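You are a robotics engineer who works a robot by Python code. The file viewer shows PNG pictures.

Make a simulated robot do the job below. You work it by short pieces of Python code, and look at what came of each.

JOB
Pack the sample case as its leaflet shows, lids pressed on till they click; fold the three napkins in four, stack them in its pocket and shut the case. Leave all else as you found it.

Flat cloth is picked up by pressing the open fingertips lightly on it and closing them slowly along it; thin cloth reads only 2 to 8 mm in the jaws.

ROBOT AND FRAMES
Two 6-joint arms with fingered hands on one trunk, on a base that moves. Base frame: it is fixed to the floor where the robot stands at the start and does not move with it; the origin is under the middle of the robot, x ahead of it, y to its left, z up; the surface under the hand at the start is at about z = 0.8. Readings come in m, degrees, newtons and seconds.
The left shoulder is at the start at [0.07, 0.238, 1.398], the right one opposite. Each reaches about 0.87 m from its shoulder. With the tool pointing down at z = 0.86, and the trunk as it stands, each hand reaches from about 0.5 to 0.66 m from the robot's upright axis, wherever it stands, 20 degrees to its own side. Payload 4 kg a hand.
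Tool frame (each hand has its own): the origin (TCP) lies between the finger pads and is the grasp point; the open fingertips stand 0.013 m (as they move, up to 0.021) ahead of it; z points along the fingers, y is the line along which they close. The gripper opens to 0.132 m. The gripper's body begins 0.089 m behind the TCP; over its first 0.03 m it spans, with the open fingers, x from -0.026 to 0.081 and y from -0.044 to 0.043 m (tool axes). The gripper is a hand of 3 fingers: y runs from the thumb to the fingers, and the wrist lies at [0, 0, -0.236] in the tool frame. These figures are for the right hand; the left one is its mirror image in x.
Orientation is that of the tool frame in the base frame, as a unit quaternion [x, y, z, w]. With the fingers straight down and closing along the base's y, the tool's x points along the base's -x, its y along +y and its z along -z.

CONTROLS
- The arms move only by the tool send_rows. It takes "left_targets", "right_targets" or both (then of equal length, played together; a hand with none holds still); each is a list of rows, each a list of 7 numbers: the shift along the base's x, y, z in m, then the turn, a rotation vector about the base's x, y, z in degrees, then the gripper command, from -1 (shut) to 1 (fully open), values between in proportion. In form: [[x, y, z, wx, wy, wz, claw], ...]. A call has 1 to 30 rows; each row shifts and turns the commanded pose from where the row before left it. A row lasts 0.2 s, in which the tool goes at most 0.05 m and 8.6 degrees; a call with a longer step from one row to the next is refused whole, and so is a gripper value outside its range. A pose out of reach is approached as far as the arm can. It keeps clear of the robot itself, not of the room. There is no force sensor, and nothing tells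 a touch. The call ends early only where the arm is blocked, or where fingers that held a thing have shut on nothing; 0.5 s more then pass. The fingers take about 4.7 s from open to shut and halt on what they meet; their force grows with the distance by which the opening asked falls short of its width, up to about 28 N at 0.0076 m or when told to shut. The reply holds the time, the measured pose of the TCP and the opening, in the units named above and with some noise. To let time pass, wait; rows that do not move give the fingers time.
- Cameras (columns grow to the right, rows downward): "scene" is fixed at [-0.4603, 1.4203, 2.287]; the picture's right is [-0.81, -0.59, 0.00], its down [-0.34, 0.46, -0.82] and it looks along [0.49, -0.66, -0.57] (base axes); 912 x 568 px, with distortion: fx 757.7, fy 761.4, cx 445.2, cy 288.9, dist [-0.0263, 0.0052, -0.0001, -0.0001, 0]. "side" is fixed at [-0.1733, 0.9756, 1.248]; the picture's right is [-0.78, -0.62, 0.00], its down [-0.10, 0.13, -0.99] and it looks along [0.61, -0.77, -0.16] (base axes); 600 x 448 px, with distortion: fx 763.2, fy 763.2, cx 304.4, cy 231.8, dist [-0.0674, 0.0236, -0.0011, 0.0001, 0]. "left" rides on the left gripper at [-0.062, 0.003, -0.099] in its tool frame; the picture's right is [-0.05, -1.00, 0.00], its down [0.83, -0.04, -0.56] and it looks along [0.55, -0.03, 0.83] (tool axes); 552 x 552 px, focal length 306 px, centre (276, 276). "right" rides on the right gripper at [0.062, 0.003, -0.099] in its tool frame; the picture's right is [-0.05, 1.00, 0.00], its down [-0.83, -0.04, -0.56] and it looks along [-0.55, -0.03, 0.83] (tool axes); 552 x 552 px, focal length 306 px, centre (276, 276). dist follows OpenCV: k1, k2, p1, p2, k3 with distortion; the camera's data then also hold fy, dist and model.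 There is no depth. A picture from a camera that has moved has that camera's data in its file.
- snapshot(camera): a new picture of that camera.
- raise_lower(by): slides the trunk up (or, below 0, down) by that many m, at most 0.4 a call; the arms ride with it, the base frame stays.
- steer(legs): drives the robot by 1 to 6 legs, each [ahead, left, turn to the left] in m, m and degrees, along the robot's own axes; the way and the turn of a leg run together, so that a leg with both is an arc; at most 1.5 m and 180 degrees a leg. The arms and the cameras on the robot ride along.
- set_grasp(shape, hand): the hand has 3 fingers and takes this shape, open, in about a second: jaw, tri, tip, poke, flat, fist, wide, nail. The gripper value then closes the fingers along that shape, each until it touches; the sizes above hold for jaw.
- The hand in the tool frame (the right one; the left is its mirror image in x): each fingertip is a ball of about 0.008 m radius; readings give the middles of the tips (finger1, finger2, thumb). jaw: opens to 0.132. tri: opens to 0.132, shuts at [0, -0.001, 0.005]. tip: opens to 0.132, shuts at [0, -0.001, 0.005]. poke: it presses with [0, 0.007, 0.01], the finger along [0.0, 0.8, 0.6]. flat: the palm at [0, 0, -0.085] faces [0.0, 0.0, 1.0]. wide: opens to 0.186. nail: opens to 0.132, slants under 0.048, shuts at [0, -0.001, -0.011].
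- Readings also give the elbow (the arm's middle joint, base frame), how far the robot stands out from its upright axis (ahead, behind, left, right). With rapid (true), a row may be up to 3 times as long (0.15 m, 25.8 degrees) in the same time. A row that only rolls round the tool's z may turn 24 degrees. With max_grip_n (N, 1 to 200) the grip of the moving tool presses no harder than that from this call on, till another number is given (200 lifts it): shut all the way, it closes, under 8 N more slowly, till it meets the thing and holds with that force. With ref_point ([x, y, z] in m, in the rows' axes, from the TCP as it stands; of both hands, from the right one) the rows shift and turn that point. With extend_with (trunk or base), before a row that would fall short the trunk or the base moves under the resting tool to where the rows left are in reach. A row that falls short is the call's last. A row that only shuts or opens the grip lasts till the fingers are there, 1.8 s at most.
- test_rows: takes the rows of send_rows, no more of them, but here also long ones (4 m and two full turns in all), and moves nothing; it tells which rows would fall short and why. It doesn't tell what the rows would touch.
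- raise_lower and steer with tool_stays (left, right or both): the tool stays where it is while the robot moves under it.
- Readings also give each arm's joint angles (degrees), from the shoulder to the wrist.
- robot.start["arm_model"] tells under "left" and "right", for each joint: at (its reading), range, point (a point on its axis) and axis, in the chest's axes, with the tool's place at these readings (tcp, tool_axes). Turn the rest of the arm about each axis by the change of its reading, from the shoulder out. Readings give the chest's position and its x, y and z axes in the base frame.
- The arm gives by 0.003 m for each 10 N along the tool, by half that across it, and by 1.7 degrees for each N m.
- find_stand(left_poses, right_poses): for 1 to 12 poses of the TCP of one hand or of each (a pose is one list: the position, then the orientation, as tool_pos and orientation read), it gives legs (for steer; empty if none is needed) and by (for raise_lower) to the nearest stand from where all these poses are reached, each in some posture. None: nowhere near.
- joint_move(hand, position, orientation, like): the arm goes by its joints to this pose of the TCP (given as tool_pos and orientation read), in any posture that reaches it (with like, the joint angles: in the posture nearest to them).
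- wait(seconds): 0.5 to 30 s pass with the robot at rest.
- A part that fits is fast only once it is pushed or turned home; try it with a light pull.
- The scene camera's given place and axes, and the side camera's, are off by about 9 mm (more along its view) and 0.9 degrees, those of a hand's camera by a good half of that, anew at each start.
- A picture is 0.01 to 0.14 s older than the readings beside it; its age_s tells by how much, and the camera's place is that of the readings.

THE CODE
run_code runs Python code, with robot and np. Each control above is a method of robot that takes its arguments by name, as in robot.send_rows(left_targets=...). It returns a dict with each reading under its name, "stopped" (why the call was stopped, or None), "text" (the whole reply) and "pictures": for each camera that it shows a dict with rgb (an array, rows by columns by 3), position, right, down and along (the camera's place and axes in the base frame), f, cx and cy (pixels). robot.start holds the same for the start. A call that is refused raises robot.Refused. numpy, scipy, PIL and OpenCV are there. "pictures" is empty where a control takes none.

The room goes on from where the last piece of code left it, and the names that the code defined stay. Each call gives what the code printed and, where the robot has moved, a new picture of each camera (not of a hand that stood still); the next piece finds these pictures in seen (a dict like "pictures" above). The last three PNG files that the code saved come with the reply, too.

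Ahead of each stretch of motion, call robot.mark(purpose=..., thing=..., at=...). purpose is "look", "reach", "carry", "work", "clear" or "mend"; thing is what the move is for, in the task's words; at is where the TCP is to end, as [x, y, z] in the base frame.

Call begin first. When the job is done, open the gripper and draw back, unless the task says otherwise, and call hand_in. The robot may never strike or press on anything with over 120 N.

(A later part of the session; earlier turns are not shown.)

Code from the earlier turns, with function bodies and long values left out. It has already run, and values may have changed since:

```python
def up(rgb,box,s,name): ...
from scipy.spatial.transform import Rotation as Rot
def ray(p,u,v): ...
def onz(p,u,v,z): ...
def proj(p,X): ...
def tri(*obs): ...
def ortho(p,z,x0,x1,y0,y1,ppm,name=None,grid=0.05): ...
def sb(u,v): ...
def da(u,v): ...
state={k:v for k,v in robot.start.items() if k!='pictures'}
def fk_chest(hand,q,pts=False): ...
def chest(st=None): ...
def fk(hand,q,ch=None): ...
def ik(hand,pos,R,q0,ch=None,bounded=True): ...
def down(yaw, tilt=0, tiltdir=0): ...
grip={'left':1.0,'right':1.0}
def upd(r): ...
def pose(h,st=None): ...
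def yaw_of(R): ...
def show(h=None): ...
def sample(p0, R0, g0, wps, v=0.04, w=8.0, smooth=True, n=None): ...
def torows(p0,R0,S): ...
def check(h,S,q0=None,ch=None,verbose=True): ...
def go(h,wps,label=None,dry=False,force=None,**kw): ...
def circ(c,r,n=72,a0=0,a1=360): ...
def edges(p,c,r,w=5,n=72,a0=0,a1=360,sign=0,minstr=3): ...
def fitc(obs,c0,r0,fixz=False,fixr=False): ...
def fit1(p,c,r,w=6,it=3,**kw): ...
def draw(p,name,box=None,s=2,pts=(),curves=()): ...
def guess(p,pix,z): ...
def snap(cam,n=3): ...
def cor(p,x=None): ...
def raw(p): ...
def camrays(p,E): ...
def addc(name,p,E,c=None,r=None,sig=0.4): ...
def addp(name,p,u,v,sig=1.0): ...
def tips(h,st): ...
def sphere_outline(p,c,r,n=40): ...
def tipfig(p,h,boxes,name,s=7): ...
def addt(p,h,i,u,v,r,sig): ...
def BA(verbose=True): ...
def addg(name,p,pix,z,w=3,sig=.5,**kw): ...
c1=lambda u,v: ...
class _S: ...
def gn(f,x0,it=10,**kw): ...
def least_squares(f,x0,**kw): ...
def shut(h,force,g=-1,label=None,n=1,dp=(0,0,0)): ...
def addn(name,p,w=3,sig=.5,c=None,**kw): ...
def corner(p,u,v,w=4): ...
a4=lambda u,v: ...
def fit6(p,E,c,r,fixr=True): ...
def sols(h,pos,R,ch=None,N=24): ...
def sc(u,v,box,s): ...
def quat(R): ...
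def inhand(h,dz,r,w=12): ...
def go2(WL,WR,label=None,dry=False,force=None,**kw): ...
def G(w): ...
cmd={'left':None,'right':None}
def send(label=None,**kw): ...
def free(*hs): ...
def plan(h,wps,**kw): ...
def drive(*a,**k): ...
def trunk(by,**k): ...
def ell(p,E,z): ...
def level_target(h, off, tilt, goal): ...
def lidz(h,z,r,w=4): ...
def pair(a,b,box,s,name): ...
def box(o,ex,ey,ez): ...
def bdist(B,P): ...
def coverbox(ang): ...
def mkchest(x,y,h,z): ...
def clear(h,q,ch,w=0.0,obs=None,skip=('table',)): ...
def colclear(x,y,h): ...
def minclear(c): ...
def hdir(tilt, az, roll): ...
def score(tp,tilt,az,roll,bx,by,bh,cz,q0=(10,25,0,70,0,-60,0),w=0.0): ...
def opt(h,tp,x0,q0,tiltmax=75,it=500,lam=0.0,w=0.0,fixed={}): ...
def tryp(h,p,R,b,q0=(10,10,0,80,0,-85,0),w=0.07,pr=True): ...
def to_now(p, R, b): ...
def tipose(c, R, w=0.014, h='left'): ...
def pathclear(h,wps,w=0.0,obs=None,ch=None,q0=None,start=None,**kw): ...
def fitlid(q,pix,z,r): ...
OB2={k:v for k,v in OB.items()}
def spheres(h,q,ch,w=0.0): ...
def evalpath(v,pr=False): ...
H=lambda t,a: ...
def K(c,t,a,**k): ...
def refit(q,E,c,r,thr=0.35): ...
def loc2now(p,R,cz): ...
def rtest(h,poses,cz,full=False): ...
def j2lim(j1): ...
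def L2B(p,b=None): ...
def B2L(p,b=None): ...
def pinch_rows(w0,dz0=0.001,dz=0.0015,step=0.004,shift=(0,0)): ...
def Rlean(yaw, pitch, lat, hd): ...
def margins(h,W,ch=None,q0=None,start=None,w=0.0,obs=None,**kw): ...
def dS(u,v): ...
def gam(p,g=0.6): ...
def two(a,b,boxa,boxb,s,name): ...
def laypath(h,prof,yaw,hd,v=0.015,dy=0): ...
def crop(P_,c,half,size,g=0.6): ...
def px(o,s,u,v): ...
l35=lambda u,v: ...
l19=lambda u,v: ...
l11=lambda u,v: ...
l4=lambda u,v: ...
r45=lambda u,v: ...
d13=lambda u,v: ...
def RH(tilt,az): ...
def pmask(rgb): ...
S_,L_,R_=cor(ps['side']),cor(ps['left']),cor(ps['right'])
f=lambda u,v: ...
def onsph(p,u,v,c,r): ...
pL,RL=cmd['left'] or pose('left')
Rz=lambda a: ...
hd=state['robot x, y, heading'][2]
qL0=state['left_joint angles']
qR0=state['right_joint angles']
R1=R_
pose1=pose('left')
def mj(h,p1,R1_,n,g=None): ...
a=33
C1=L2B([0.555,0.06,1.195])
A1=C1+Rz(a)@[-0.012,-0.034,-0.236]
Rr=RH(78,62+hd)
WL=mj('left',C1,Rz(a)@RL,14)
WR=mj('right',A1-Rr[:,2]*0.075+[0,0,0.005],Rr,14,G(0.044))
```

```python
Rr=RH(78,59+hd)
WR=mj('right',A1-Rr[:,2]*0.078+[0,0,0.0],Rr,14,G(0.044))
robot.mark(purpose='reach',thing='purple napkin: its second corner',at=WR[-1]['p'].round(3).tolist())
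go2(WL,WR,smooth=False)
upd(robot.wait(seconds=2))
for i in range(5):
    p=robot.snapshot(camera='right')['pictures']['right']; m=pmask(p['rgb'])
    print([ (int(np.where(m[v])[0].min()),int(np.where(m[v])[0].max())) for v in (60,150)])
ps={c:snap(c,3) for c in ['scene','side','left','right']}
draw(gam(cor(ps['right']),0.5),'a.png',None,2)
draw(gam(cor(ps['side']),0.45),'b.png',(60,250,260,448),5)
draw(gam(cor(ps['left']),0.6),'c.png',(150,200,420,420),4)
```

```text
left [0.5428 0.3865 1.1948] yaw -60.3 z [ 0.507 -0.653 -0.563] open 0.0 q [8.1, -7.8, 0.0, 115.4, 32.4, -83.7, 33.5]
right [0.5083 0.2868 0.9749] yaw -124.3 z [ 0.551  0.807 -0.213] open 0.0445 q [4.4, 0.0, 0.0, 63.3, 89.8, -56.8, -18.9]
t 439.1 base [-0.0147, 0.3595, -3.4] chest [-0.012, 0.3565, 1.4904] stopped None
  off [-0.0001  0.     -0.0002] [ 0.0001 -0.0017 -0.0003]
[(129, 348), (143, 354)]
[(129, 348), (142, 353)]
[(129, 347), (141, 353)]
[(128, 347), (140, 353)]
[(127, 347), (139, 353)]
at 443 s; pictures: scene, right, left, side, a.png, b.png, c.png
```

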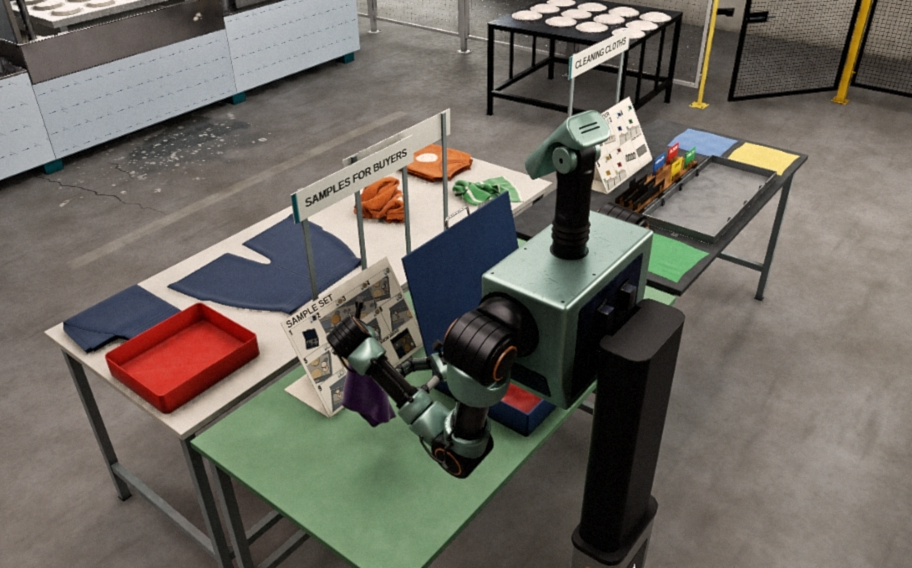

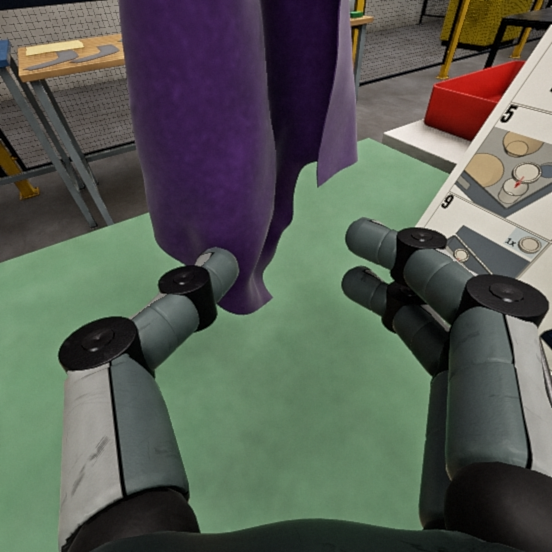

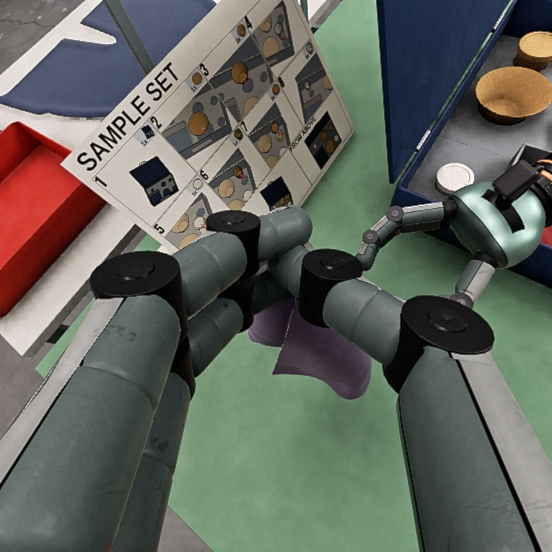

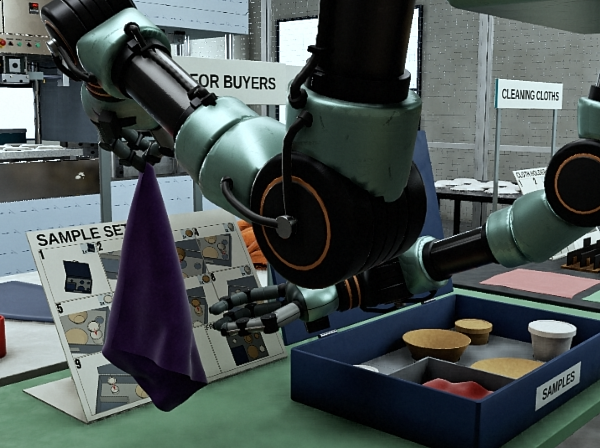

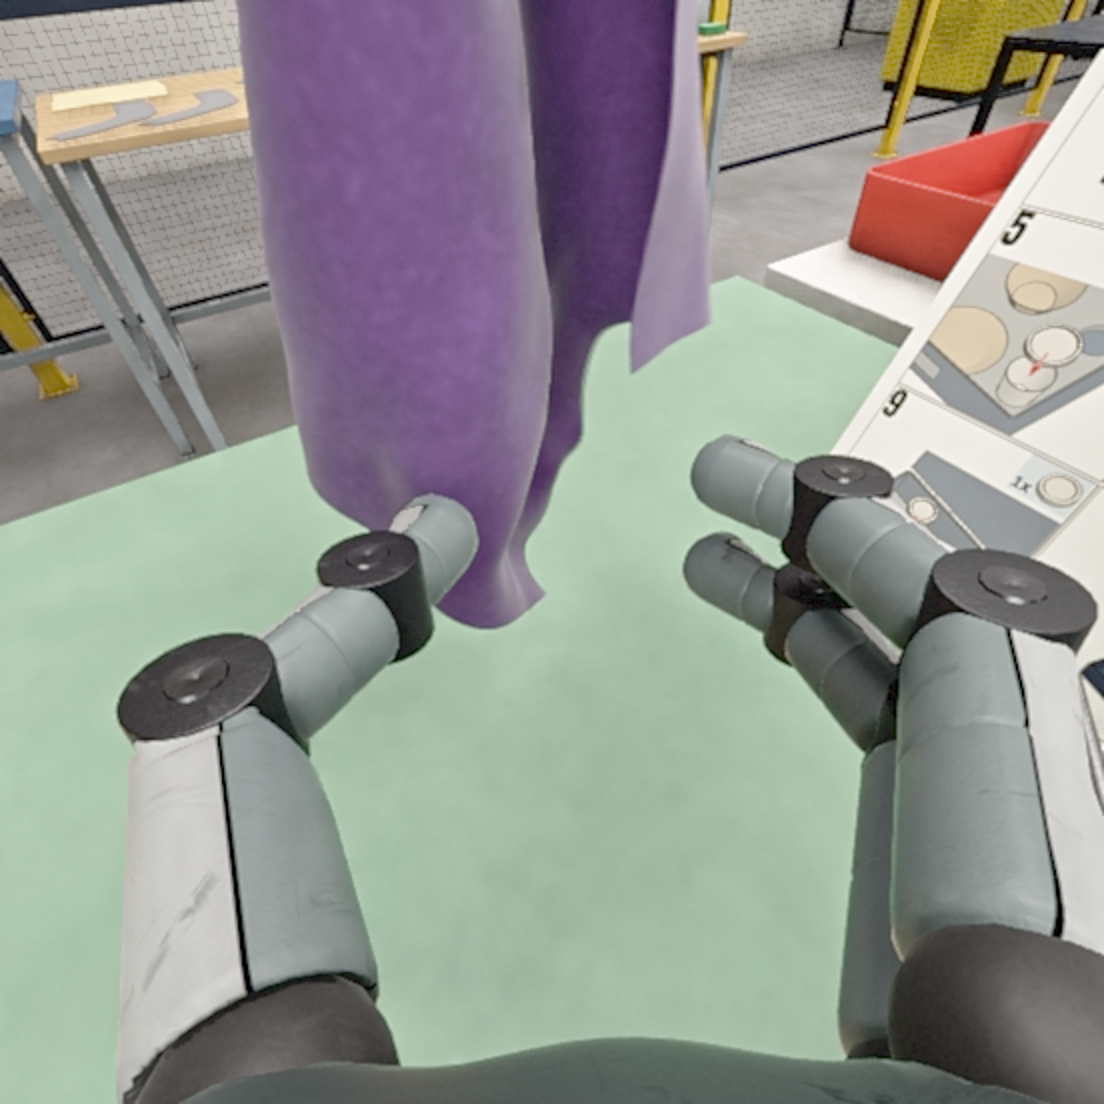

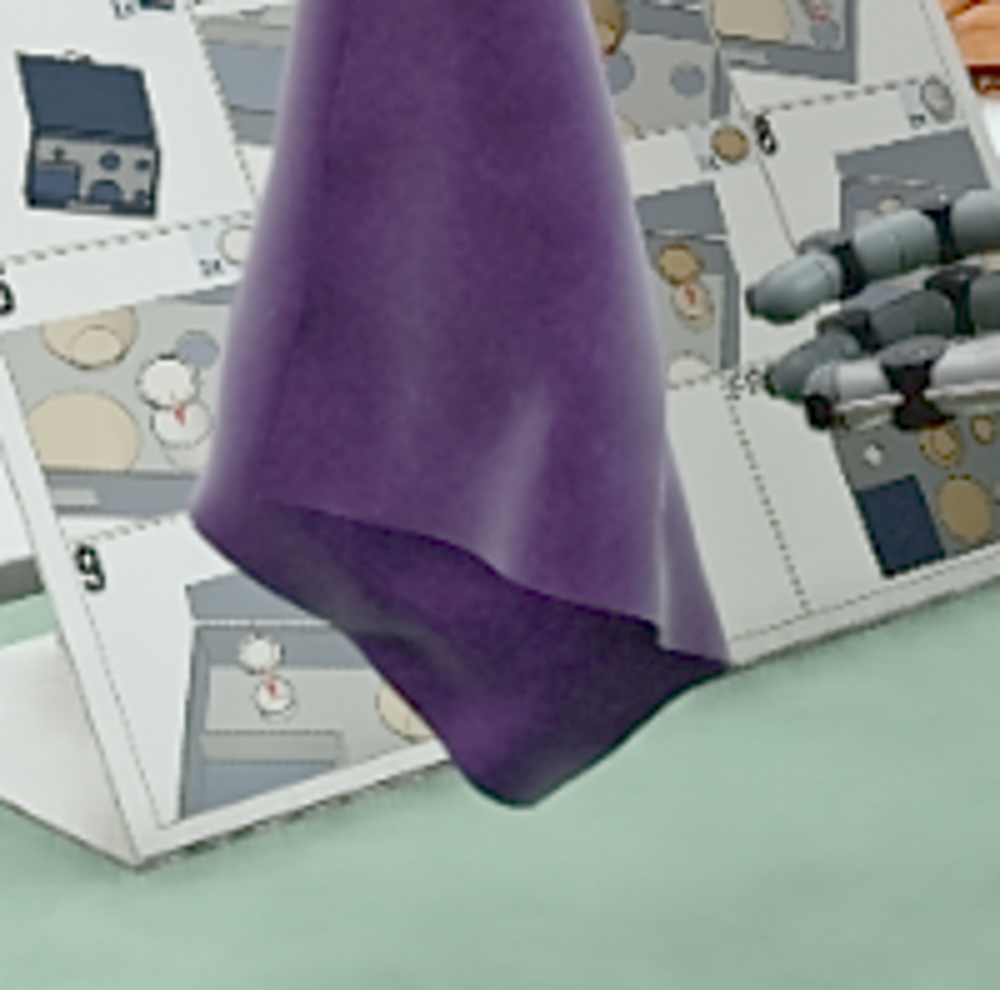

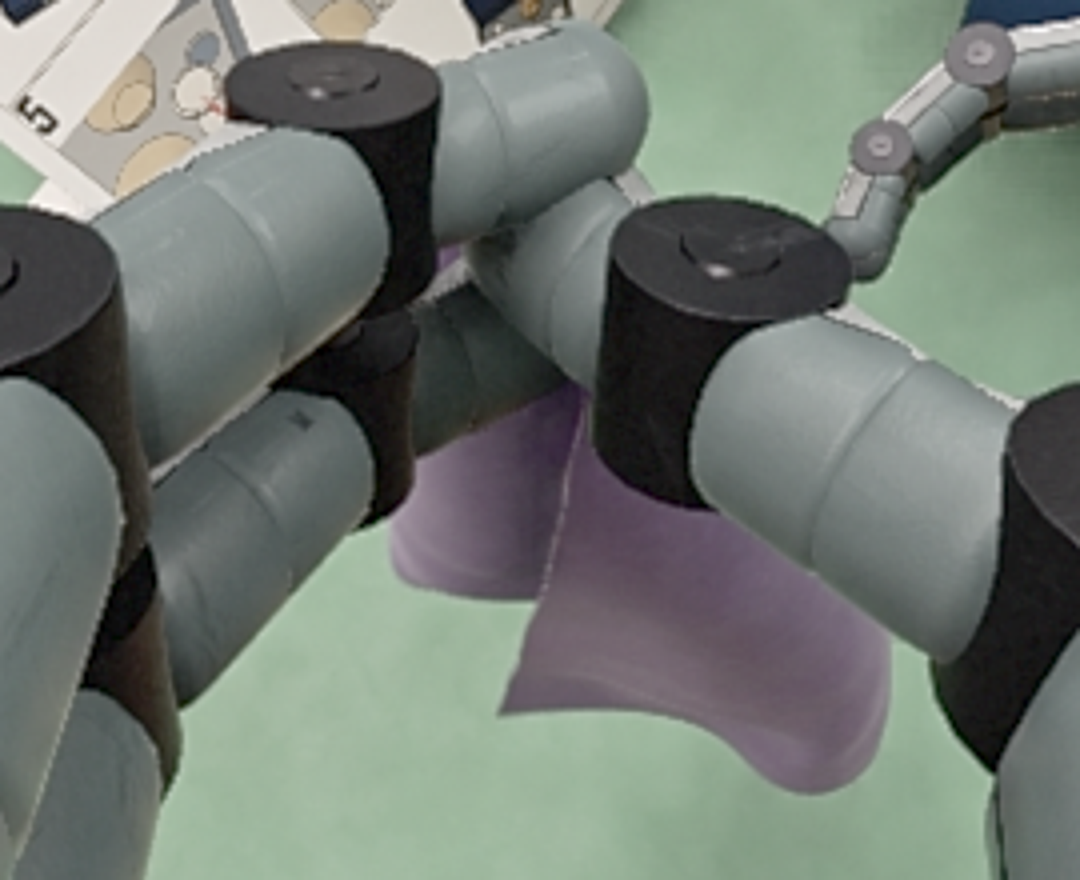

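```python
for i in range(14):
    p=robot.snapshot(camera='right')['pictures']['right']; m=pmask(p['rgb']); sub=m[:200,305:345]; v=np.where(sub.any(1))[0].max()
    print((int(305+np.where(sub[v])[0].mean()),int(v)),int(np.where(m[150])[0].min()),end='; ')
R2=cor(snap('right',3)); draw(gam(R2,0.5),'a.png',(200,40,420,340),4)
pose2=pose('left'); Q=pose2[1]@pose1[1].T
def moved(P,Q,p_from,p_to):
    q=dict(P); q['position']=Q@(np.array(P['position'])-p_from)+p_to
    for k in('right','down','along'): q[k]=Q@np.array(P[k])
    return q
R1m=moved(R1,Q,pose1[0],pose2[0])
Cp=pose2[0]+pose2[1]@[0.004,-0.002,0.005]
print(Cp,R2['position'])
```

```text
(321, 183) 140; (320, 184) 140; (321, 183) 141; (320, 184) 139; (320, 184) 140; (321, 183) 140; (321, 183) 140; (320, 184) 140; (321, 183) 140; (321, 183) 140; (320, 184) 140; (320, 184) 140; (320, 184) 140; (320, 184) 139; [0.5431 0.3847 1.1883] [0.4569 0.2169 1.0646]
at 443 s; pictures: a.png
```

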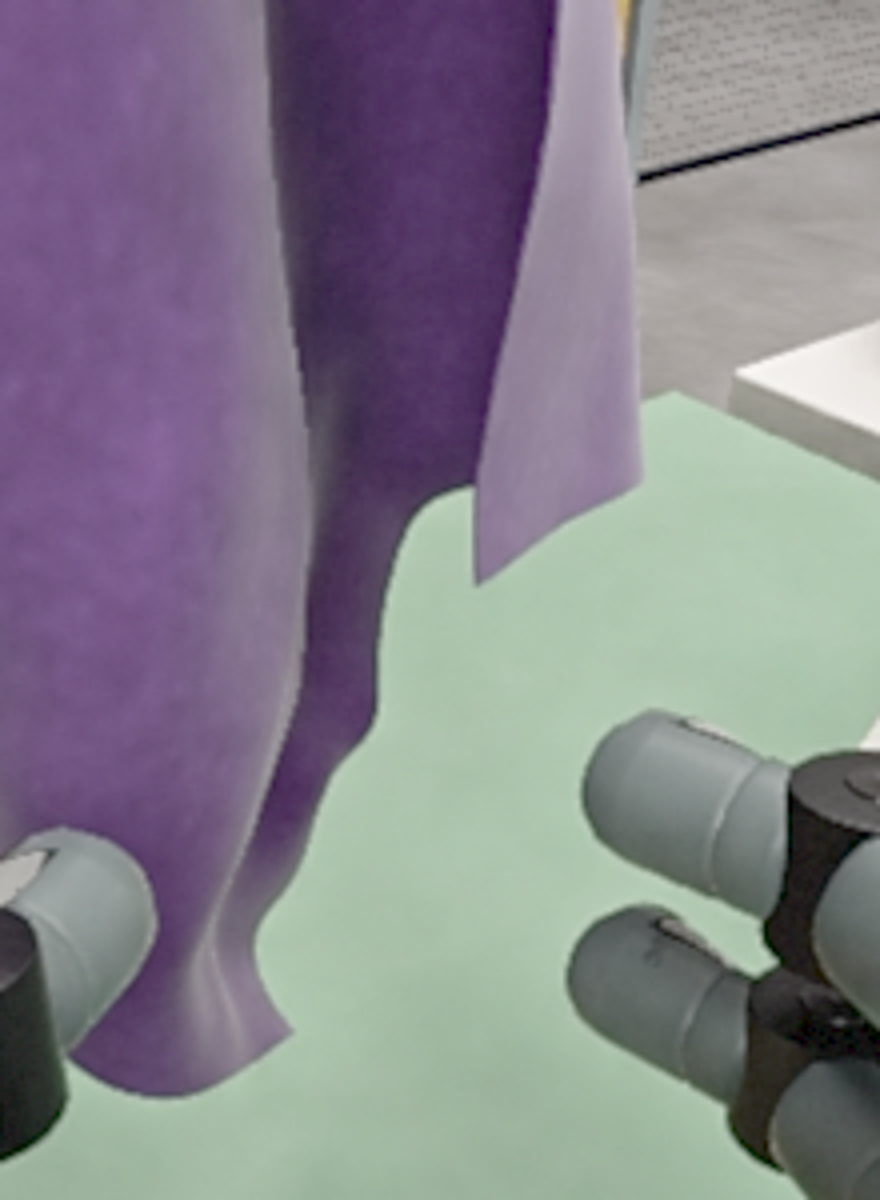

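```python
g=lambda u,v:(200+u/4,40+v/4)
A_,e=tri((R1m,*f(417,581)),(R2,*g(477,587))); print('A',A_,e,np.linalg.norm(A_-Cp))
D_,e=tri((R1m,*f(475,836)),(R2,*g(295,1032))); print('D',D_,e,np.linalg.norm(D_-Cp))
L=np.linalg.norm(A_-Cp)
def curve3(Pa,ca,Pb,cb):
    # for each point of curve b find best match on polyline a
    ca=np.array(ca,float); t=np.linspace(0,len(ca)-1,200); da=np.stack([np.interp(t,np.arange(len(ca)),ca[:,i]) for i in(0,1)],1); out=[]
    for uv in cb:
        best=min(((np.linalg.norm(np.r_[e[0],e[1]]),X) for X,e in (tri((Pa,*q),(Pb,*uv)) for q in da)),key=lambda k:k[0]); out.append(best[1]); print(np.round(uv),best[1].round(4),round(best[0],1),round(np.linalg.norm(best[1]-Cp),3))
    return out
print('edge'); E=curve3(R1m,[f(417,581),f(432,450),f(428,300),f(425,0)],R2,[g(477,480),g(500,370),g(525,250),g(548,130)])
print('hem')
for uv,s in(((520,555),.012),((565,522),.025),((610,498),.04),((640,484),.055)):
    print(onsph(R2,*g(*uv),Cp,np.hypot(L,s))[1].round(4))
for uv,s in(((417,581),0),((490,587),0.012),((570,594),0.025),((650,602),0.038),((720,607),0.05),((808,583),0.075)):
    print('  v1',onsph(R1m,*f(*uv),Cp,np.hypot(L,s))[1].round(4))
for uv,s in(((470,487),.10),((410,520),.12),((380,620),.14),((375,715),.16),((330,780),.175),((300,870),.19),((255,935),.21)):
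    print('  in',onsph(R2,*g(*uv),Cp,np.hypot(L,s))[1].round(4))
for uv in ((275,150),(290,300),(305,420),(312,520),(305,640)):
    d=ray(R2,*g(*uv)); print('body sil',[ (R2['position']+d*t).round(3) for t in(0.15,0.17,0.19)])
print(tips('right',state))
```

```text
A [0.5619 0.3332 0.9742] [array([ 0.1, -0.8]), array([0.3, 0.8])] 0.22095734703864395
D [0.5411 0.3593 0.8693] [array([-0.5,  1.4]), array([-0.8, -1.5])] 0.31994287341422456
edge
[319. 160.] [0.5643 0.3375 0.988 ] 0.0 0.207
[325. 132.] [0.5678 0.3382 1.0013] 0.0 0.194
[331. 102.] [0.5704 0.338  1.0148] 0.3 0.182
[337.  72.] [0.5727 0.3381 1.0268] 0.3 0.171
hem
[0.5728 0.3368 0.9743]
[0.5844 0.3398 0.9744]
[0.5952 0.3413 0.9742]
[0.6043 0.3436 0.9728]
  v1 [0.5626 0.332  0.9746]
  v1 [0.5771 0.3336 0.9757]
  v1 [0.5928 0.3343 0.9775]
  v1 [0.6082 0.3338 0.9799]
  v1 [0.6204 0.3346 0.9813]
  v1 [0.6288 0.3578 0.9729]
  in [0.6081 0.3885 0.9547]
  in [0.6033 0.4008 0.9447]
  in [0.5894 0.3925 0.9309]
  in [0.5798 0.3817 0.918 ]
  in [0.5679 0.3811 0.9075]
  in [0.5535 0.3719 0.8973]
  in [0.5427 0.3739 0.8836]
body sil [array([0.536, 0.34 , 1.031]), array([0.547, 0.356, 1.026]), array([0.557, 0.372, 1.022])]
body sil [array([0.535, 0.336, 1.018]), array([0.545, 0.352, 1.011]), array([0.556, 0.368, 1.005])]
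body sil [array([0.533, 0.332, 1.006]), array([0.543, 0.348, 0.999]), array([0.554, 0.363, 0.991])]
body sil [array([0.531, 0.328, 0.997]), array([0.541, 0.343, 0.988]), array([0.551, 0.358, 0.979])]
body sil [array([0.526, 0.324, 0.985]), array([0.535, 0.338, 0.974]), array([0.545, 0.352, 0.964])]
[array([0.5375, 0.2766, 0.9853]), array([0.5338, 0.2716, 0.962 ]), array([0.4853, 0.3075, 0.9738])]
at 443 s; pictures: none, as the robot has not moved
```

```python
Rr=(cmd['right'] or pose('right'))[1]; zh=Rr[:,2]*[1,1,0]; zh/=np.linalg.norm(zh)
T=np.array([0.578,0.335,0.992])
W=[dict(p=T-zh*0.042-Rr[:,1]*0.003,g=G(0.024),v=0.012),dict(p=T-zh*0.012-Rr[:,1]*0.003,v=0.012),dict(p=T,v=0.008)]
margins('right',W,w=0.03)
robot.mark(purpose='reach',thing='purple napkin: its second corner',at=T.round(3).tolist())
go('right',W)
R3=cor(snap('right',3)); draw(gam(R3,0.5),'a.png',None,2)
draw(gam(cor(snap('side')),0.45),'b.png',(60,230,280,448),4)
```

```text
right n 10 err 0.00 j2 margin min 4.3 at 9 j4 min 47 j6 -57.0 j7 -21.0 -18.0 {}
right [0.5784 0.3337 0.9909] yaw -124.4 z [ 0.552  0.807 -0.211] open 0.0228 q [17.6, -5.2, 0.0, 48.7, 86.7, -53.3, -20.5]
t 445.6 base [-0.0147, 0.3595, -3.4] chest [-0.0114, 0.3568, 1.4904] stopped None
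  off [ 0.0004 -0.0013 -0.0011]
at 446 s; pictures: scene, right, side, a.png, b.png
```

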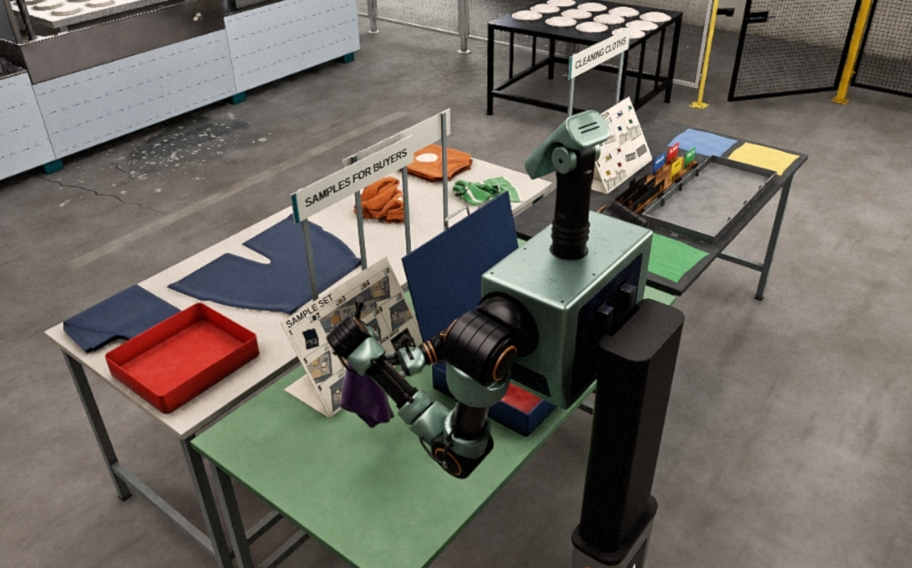

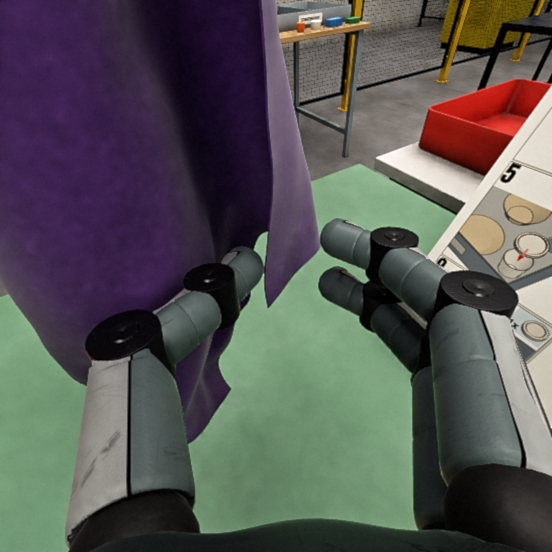

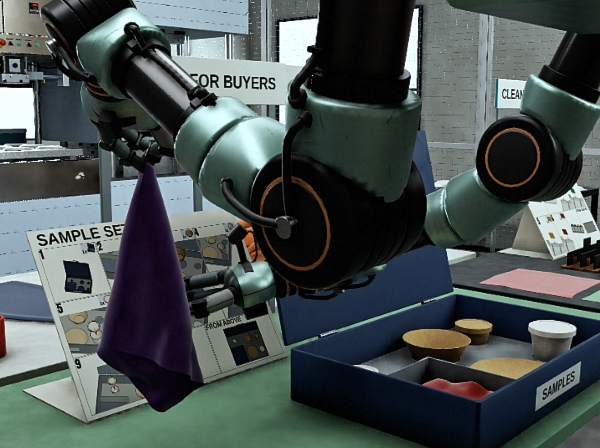

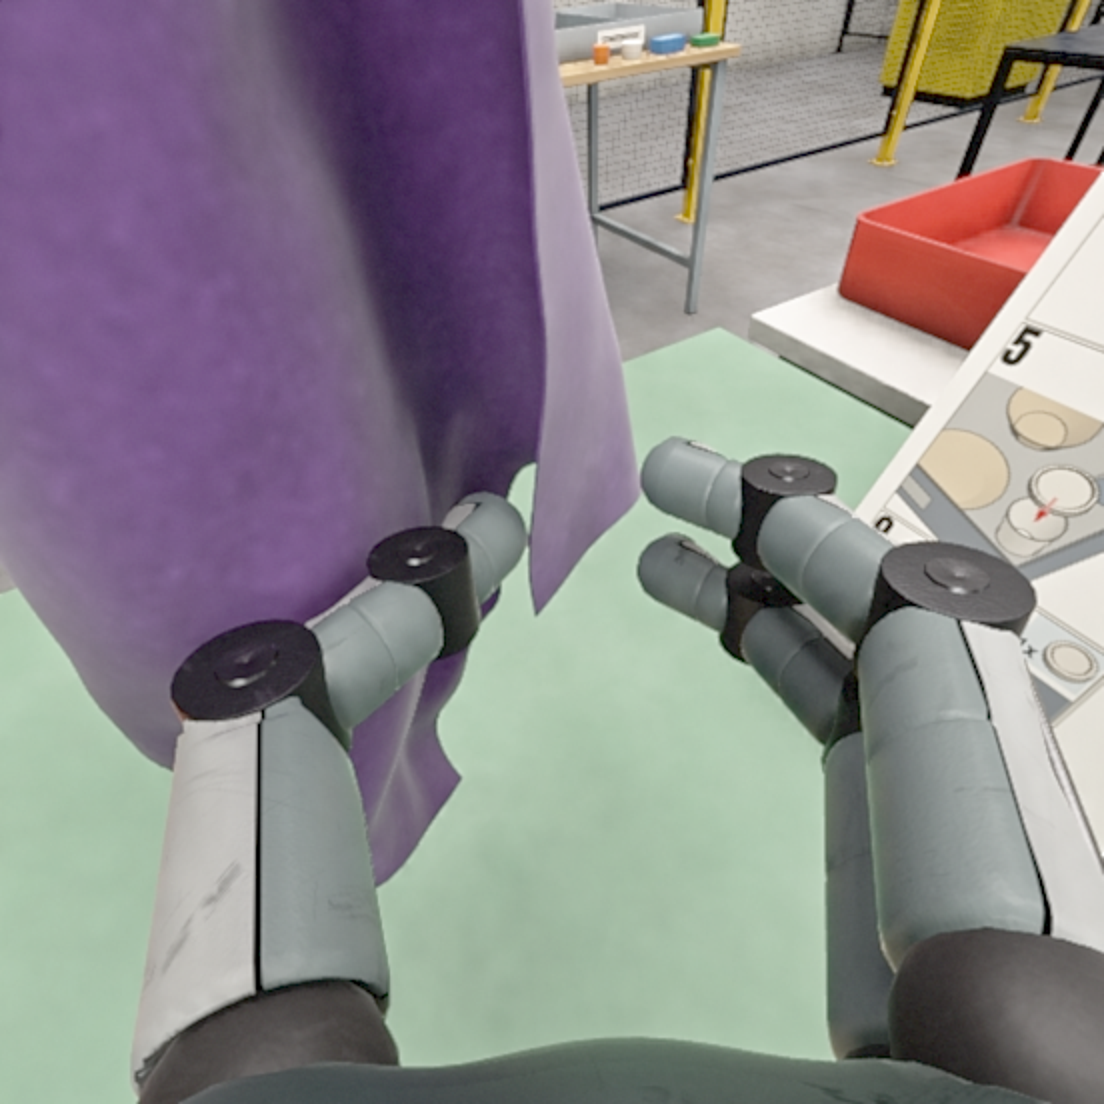

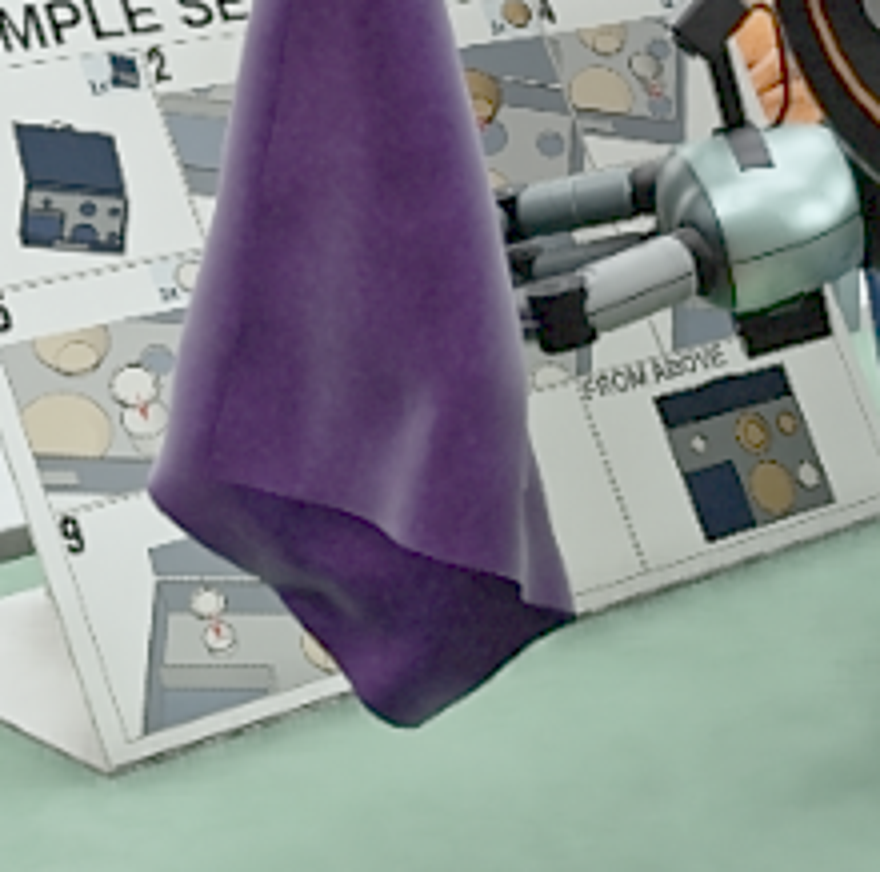

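```python
pR,RR=pose('right')
for uv,r in(((537,615),L),((590,545),np.hypot(L,0.025)),((638,497),np.hypot(L,0.055)),((533,500),L-0.016),((543,380),L-0.03)):
    X=onsph(R3,uv[0]/2,uv[1]/2,Cp,r); print(uv,X[1].round(4),'tool',(RR.T@(X[1]-pR)).round(4))
print(proj(R3,np.array([A_]+E))*2)
print(state['right_fingertips'])
```

```text
(537, 615) [0.5676 0.3373 0.9739] tool [-0.0173 -0.011   0.0005]
(590, 545) [0.5899 0.3473 0.9741] tool [-0.0127  0.0018  0.0209]
(638, 497) [0.6114 0.3547 0.9731] tool [-0.0098  0.0154  0.0389]
(533, 500) [0.5795 0.3552 0.9888] tool [ 0.0018 -0.0112  0.0184]
(543, 380) [0.5957 0.3734 1.0051] tool [ 0.0228 -0.0081  0.0386]
[[525.3963 638.6353]
 [518.6917 578.691 ]
 [526.1864 521.9619]
 [533.4124 460.4831]
 [539.6658 395.6368]]
[[0.0126, 0.0205, 0.0053], [-0.0126, 0.0201, 0.0051], [-0.0002, -0.0199, 0.0042]]
at 446 s; pictures: none, as the robot has not moved
```

```python
T=cmd['right'][0]; T1=T+zh*0.007; T2=T1+np.array([0.0145,0.0055,0.0005])
W=[dict(p=T1,v=0.006),dict(p=T2,v=0.006)]
margins('right',W,w=0.03)
robot.mark(purpose='reach',thing='purple napkin: its second corner',at=T2.round(3).tolist())
go('right',W)
R3=cor(snap('right',3)); draw(gam(R3,0.5),'a.png',(130,130,430,400),4)
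```

```text
right n 5 err 0.00 j2 margin min 3.7 at 2 j4 min 39 j6 -53.0 j7 -25.0 -22.0 {}
right [0.5974 0.3449 0.9916] yaw -124.3 z [ 0.551  0.807 -0.212] open 0.0228 q [22.9, -6.2, 0.0, 40.8, 88.5, -52.2, -23.9]
t 447.0 base [-0.0147, 0.3595, -3.4] chest [-0.0111, 0.3569, 1.4904] stopped None
  off [ 0.0009 -0.0014 -0.0009]
at 447 s; pictures: scene, right, side, a.png
```

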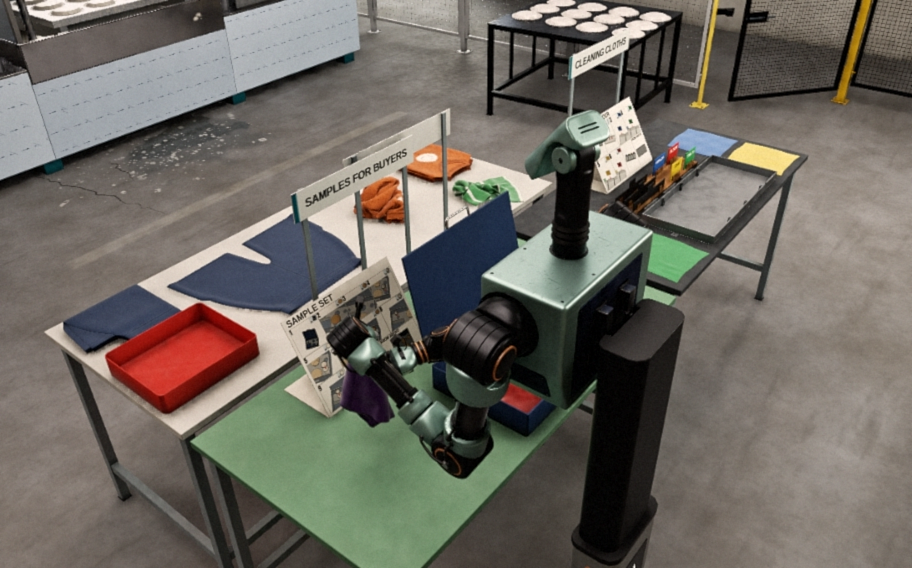

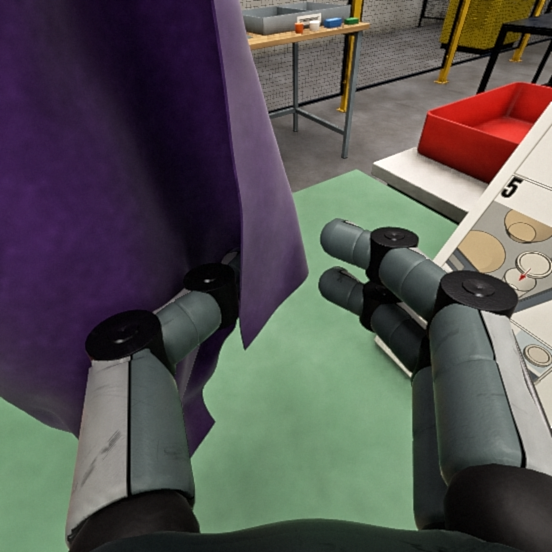

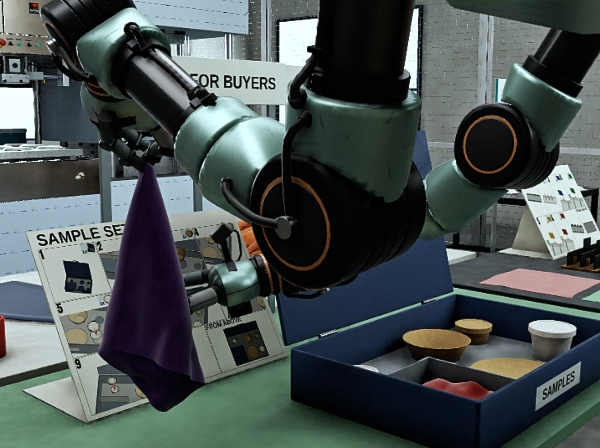

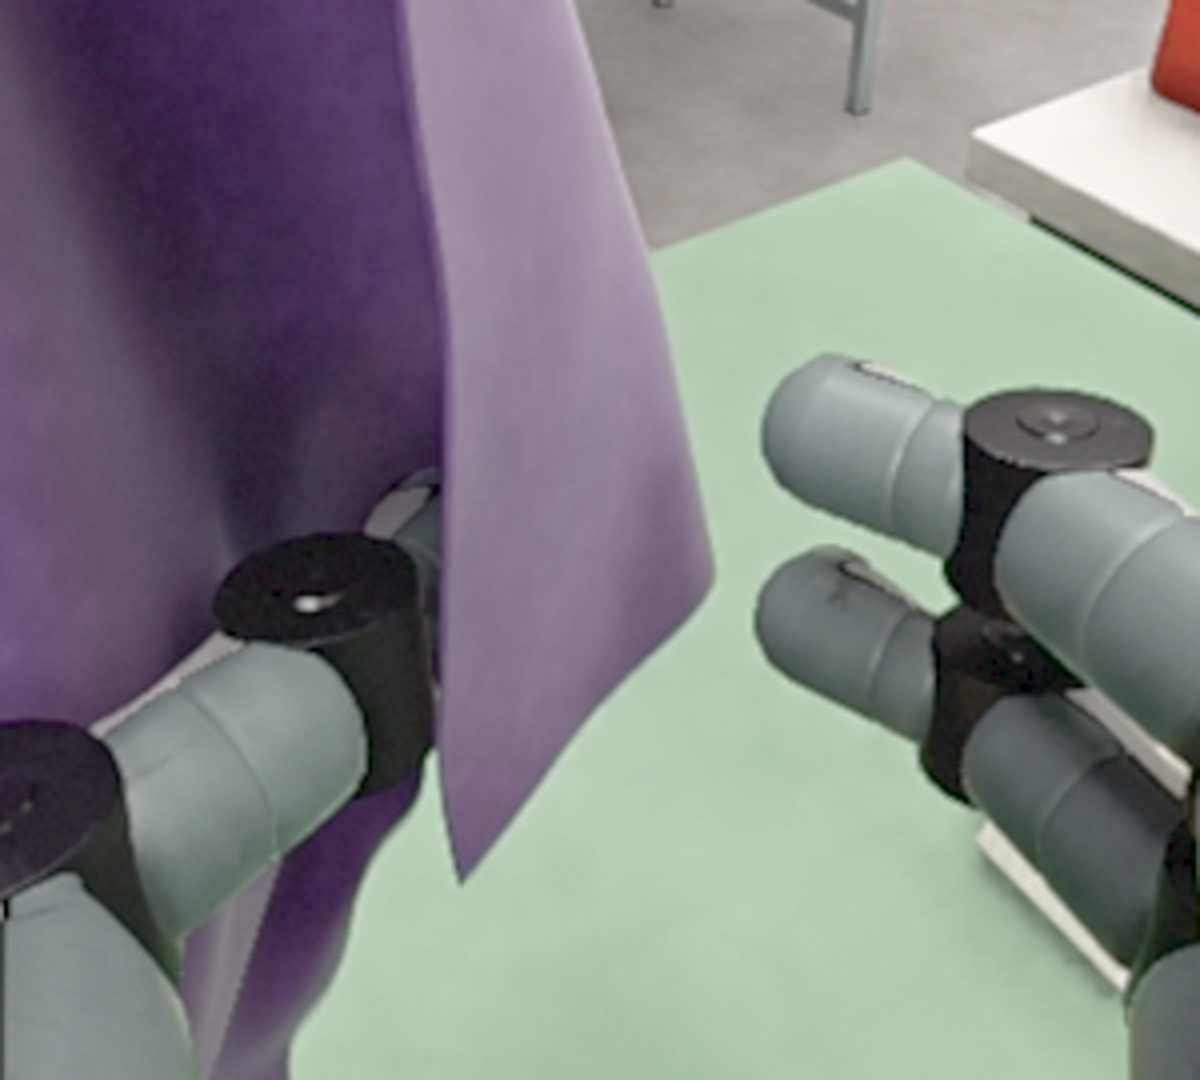

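```python
robot.mark(purpose='reach',thing='purple napkin: pinch its second corner',at=T2.round(3).tolist())
r=send('closeA',right_targets=[[0,0,0,0,0,0,-1]]); show('right'); print(state['right_fingertips'])
R3=cor(snap('right',3)); draw(gam(R3,0.5),'a.png',(130,130,430,400),4)
```

```text
right [0.597  0.3451 0.9921] yaw -124.4 z [ 0.552  0.807 -0.211] open 0.0 q [22.7, -6.2, 0.0, 41.2, 88.2, -52.2, -23.6]
t 448.6 base [-0.0147, 0.3595, -3.4] chest [-0.0114, 0.3568, 1.4904] stopped None
[[0.0127, 0.0052, 0.0061], [-0.0123, 0.0064, 0.0073], [0.0004, -0.0072, 0.0044]]
at 449 s; pictures: scene, right, side, a.png
```

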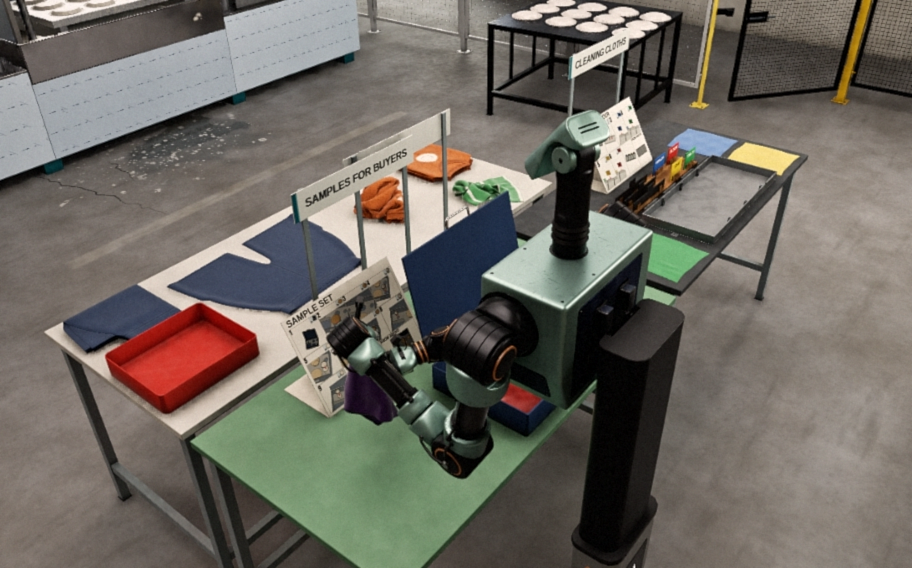

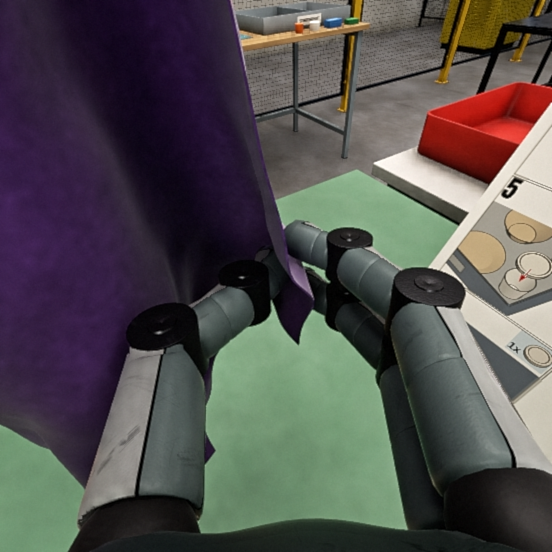

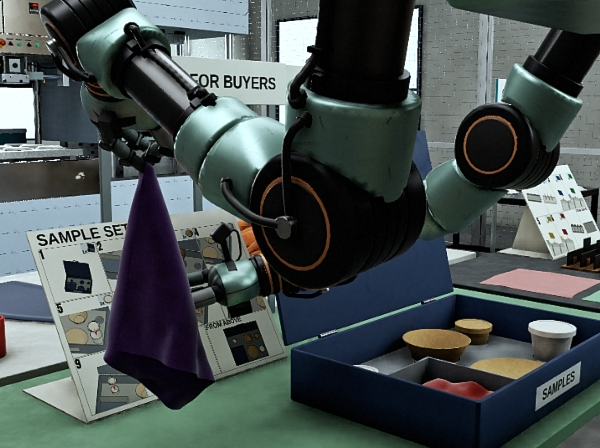

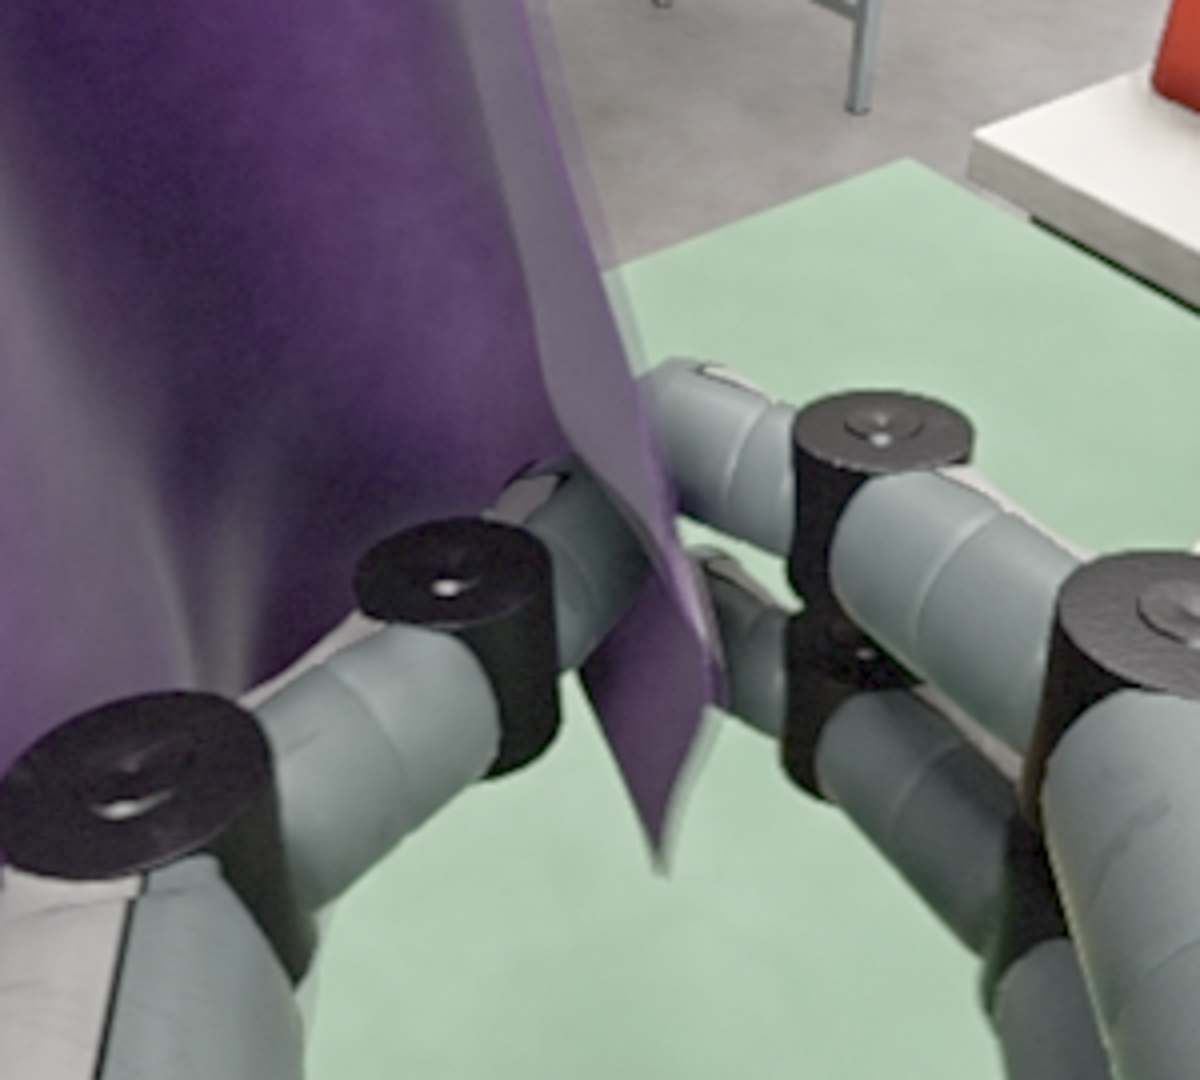

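```python
print(np.linalg.norm(pose('left')[0]+pose('left')[1]@[0.004,-0.002,0.005]-pose('right')[0]-pose('right')[1][:,2]*0.005), B2L(pose('left')[0]),B2L(pose('right')[0]))
for cz_ in (1.49,1.40,1.32):
  for pitch,lat in ((0,15),(0,28),(20,28),(30,35),(-15,28)):
    row=[]
    for x in (0.32,0.38,0.44,0.50,0.56,0.62,0.68):
        ch=mkchest(0,0,0,cz_); q,e=ik('right',[x,-0.102,0.835],Rlean(-90,pitch,lat,0),[10,0,0,70,20,-80,0],ch)
        row.append('%5.1f'%(q[1]-j2lim(q[0])) if e<.05 else '  -- ')
    print(cz_,pitch,lat,' '.join(row))
```

```text
0.2083994177392597 [0.5547 0.0605 1.1947] [0.6115 0.0219 0.9921]
1.49 0 15  -2.4  -0.8   0.8   3.2   --    --    -- 
1.49 0 28   5.7   6.2   6.8   9.1   --    --    -- 
1.49 20 28   5.2   5.7   6.3   6.8   8.9   --    -- 
1.49 30 35   9.2   9.3   9.4   9.5  10.7   --    -- 
1.49 -15 28   6.3   6.8   9.0   --    --    --    -- 
1.4 0 15  -7.4  -4.4  -1.9   0.2   5.0   --    -- 
1.4 0 28   4.1   5.0   5.9   6.6  10.5   --    -- 
1.4 20 28   3.2   4.2   5.1   5.9   6.6   9.9   -- 
1.4 30 35   9.1   9.2   9.3   9.4   9.6  11.3   -- 
1.4 -15 28   5.1   5.9   6.6  10.1   --    --    -- 
1.32 0 15   --   -8.8  -4.8  -1.7   3.0   9.2   -- 
1.32 0 28   2.0   3.7   5.0   6.0   9.1  14.3   -- 
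1.32 20 28   0.2   2.1   3.6   4.9   5.9   8.4  13.5
1.32 30 35   9.0   9.2   9.3   9.4   9.5   9.7  14.1
1.32 -15 28   3.7   4.9   5.9   8.7  13.9   --    --
at 449 s; pictures: none, as the robot has not moved
```

```python
def spread(pL1,RL1,pR1,RR1,n,dist=None):
    pL0,RL0=cmd['left'] or pose('left'); pR0,RR0=cmd['right'] or pose('right')
    m0,m1=(pL0+pR0)/2,(pL1+pR1)/2; d0,d1=pL0-pR0,pL1-pR1; l0,l1=np.linalg.norm(d0),np.linalg.norm(d1)
    ax=np.cross(d0,d1); an=np.arctan2(np.linalg.norm(ax),d0@d1); ax/=np.linalg.norm(ax)+1e-12
    rl=Rot.from_matrix(RL1@RL0.T).as_rotvec(); rr=Rot.from_matrix(RR1@RR0.T).as_rotvec(); WL=[];WR=[]
    for i in range(1,n+1):
        t=i/n; s=0.5-0.5*np.cos(np.pi*t); l=l0+(l1-l0)*s-0.012*np.sin(np.pi*s)**0.5
        d=Rot.from_rotvec(ax*an*s).apply(d0/l0)*l; m=m0+(m1-m0)*s
        WL.append(dict(p=m+d/2,R=Rot.from_rotvec(rl*s).as_matrix()@RL0,n=1,v=.05)); WR.append(dict(p=m-d/2,R=Rot.from_rotvec(rr*s).as_matrix()@RR0,n=1,v=.05))
    return WL,WR
for lat,x in((20,0.58),(24,0.56),(20,0.61)):
    WL,WR=spread(L2B([x,0.101,1.085]),Rlean(-90+hd,0,-lat,hd),L2B([x,-0.101,1.085]),Rlean(-90+hd,0,lat,hd),15)
    print(lat,x); margins('left',WL,smooth=False); margins('right',WR,smooth=False)
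print([round(np.linalg.norm(a['p']+a['R']@[0.004,-0.002,0.005]-b['p']-b['R'][:,2]*0.005),3) for a,b in zip(WL,WR)])
```

```text
20 0.58
left n 15 err 0.00 j2 margin min 1.9 at 0 j4 min 74 j6 -106.0 j7 8.0 33.0 {}
right n 15 err 0.00 j2 margin min 4.3 at 0 j4 min 41 j6 -105.0 j7 -23.0 11.0 {}
24 0.56
left n 15 err 0.00 j2 margin min 1.9 at 0 j4 min 80 j6 -107.0 j7 9.0 33.0 {}
right n 15 err 0.00 j2 margin min 4.3 at 0 j4 min 41 j6 -107.0 j7 -23.0 11.0 {}
20 0.61
left n 15 err 0.00 j2 margin min 1.9 at 0 j4 min 63 j6 -103.0 j7 7.0 33.0 {}
right n 15 err 0.00 j2 margin min 4.4 at 0 j4 min 41 j6 -101.0 j7 -23.0 10.0 {}
[np.float64(0.205), np.float64(0.203), np.float64(0.2), np.float64(0.197), np.float64(0.195), np.float64(0.193), np.float64(0.192), np.float64(0.191), np.float64(0.191), np.float64(0.193), np.float64(0.194), np.float64(0.196), np.float64(0.198), np.float64(0.2), np.float64(0.202)]
at 449 s; pictures: none, as the robot has not moved
```

```python
WL,WR=spread(L2B([0.58,0.101,1.085]),Rlean(-90+hd,0,-20,hd),L2B([0.58,-0.101,1.085]),Rlean(-90+hd,0,20,hd),15)
robot.mark(purpose='work',thing='purple napkin: spread it by two corners',at=WR[-1]['p'].round(3).tolist())
go2(WL,WR,smooth=False); print(state['left_fingertips'],state['right_fingertips'])
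ps={c:snap(c,2) for c in ['scene','side','left','right']}
draw(gam(cor(ps['side']),0.45),'a.png',(30,180,330,448),3.5)
two(gam(ps['left']),gam(ps['right']),(0,0,552,552),(0,0,552,552),1.2,'b.png')
```

```text
left [0.5698 0.4262 1.0847] yaw -93.3 z [-0.022 -0.341 -0.94 ] open 0.0 q [32.8, -7.3, 0.0, 75.0, 14.4, -106.2, 8.1]
right [0.5587 0.2228 1.0852] yaw -93.3 z [ 0.02   0.346 -0.938] open 0.0 q [32.8, -7.2, 0.0, 75.1, 14.7, -106.1, 8.2]
t 452.6 base [-0.0147, 0.3595, -3.4] chest [-0.0102, 0.3566, 1.4904] stopped None
  off [-0.0005  0.0003 -0.0003] [ 0.0004 -0.0015  0.0002]
[[-0.0126, -0.0037, 0.0028], [0.0118, -0.0007, 0.0053], [0.0004, -0.0049, 0.0035]] [[0.0118, 0.0022, 0.0056], [-0.0123, 0.0048, 0.0065], [-0.0002, -0.0062, 0.004]]
at 453 s; pictures: scene, right, left, side, a.png, b.png
```

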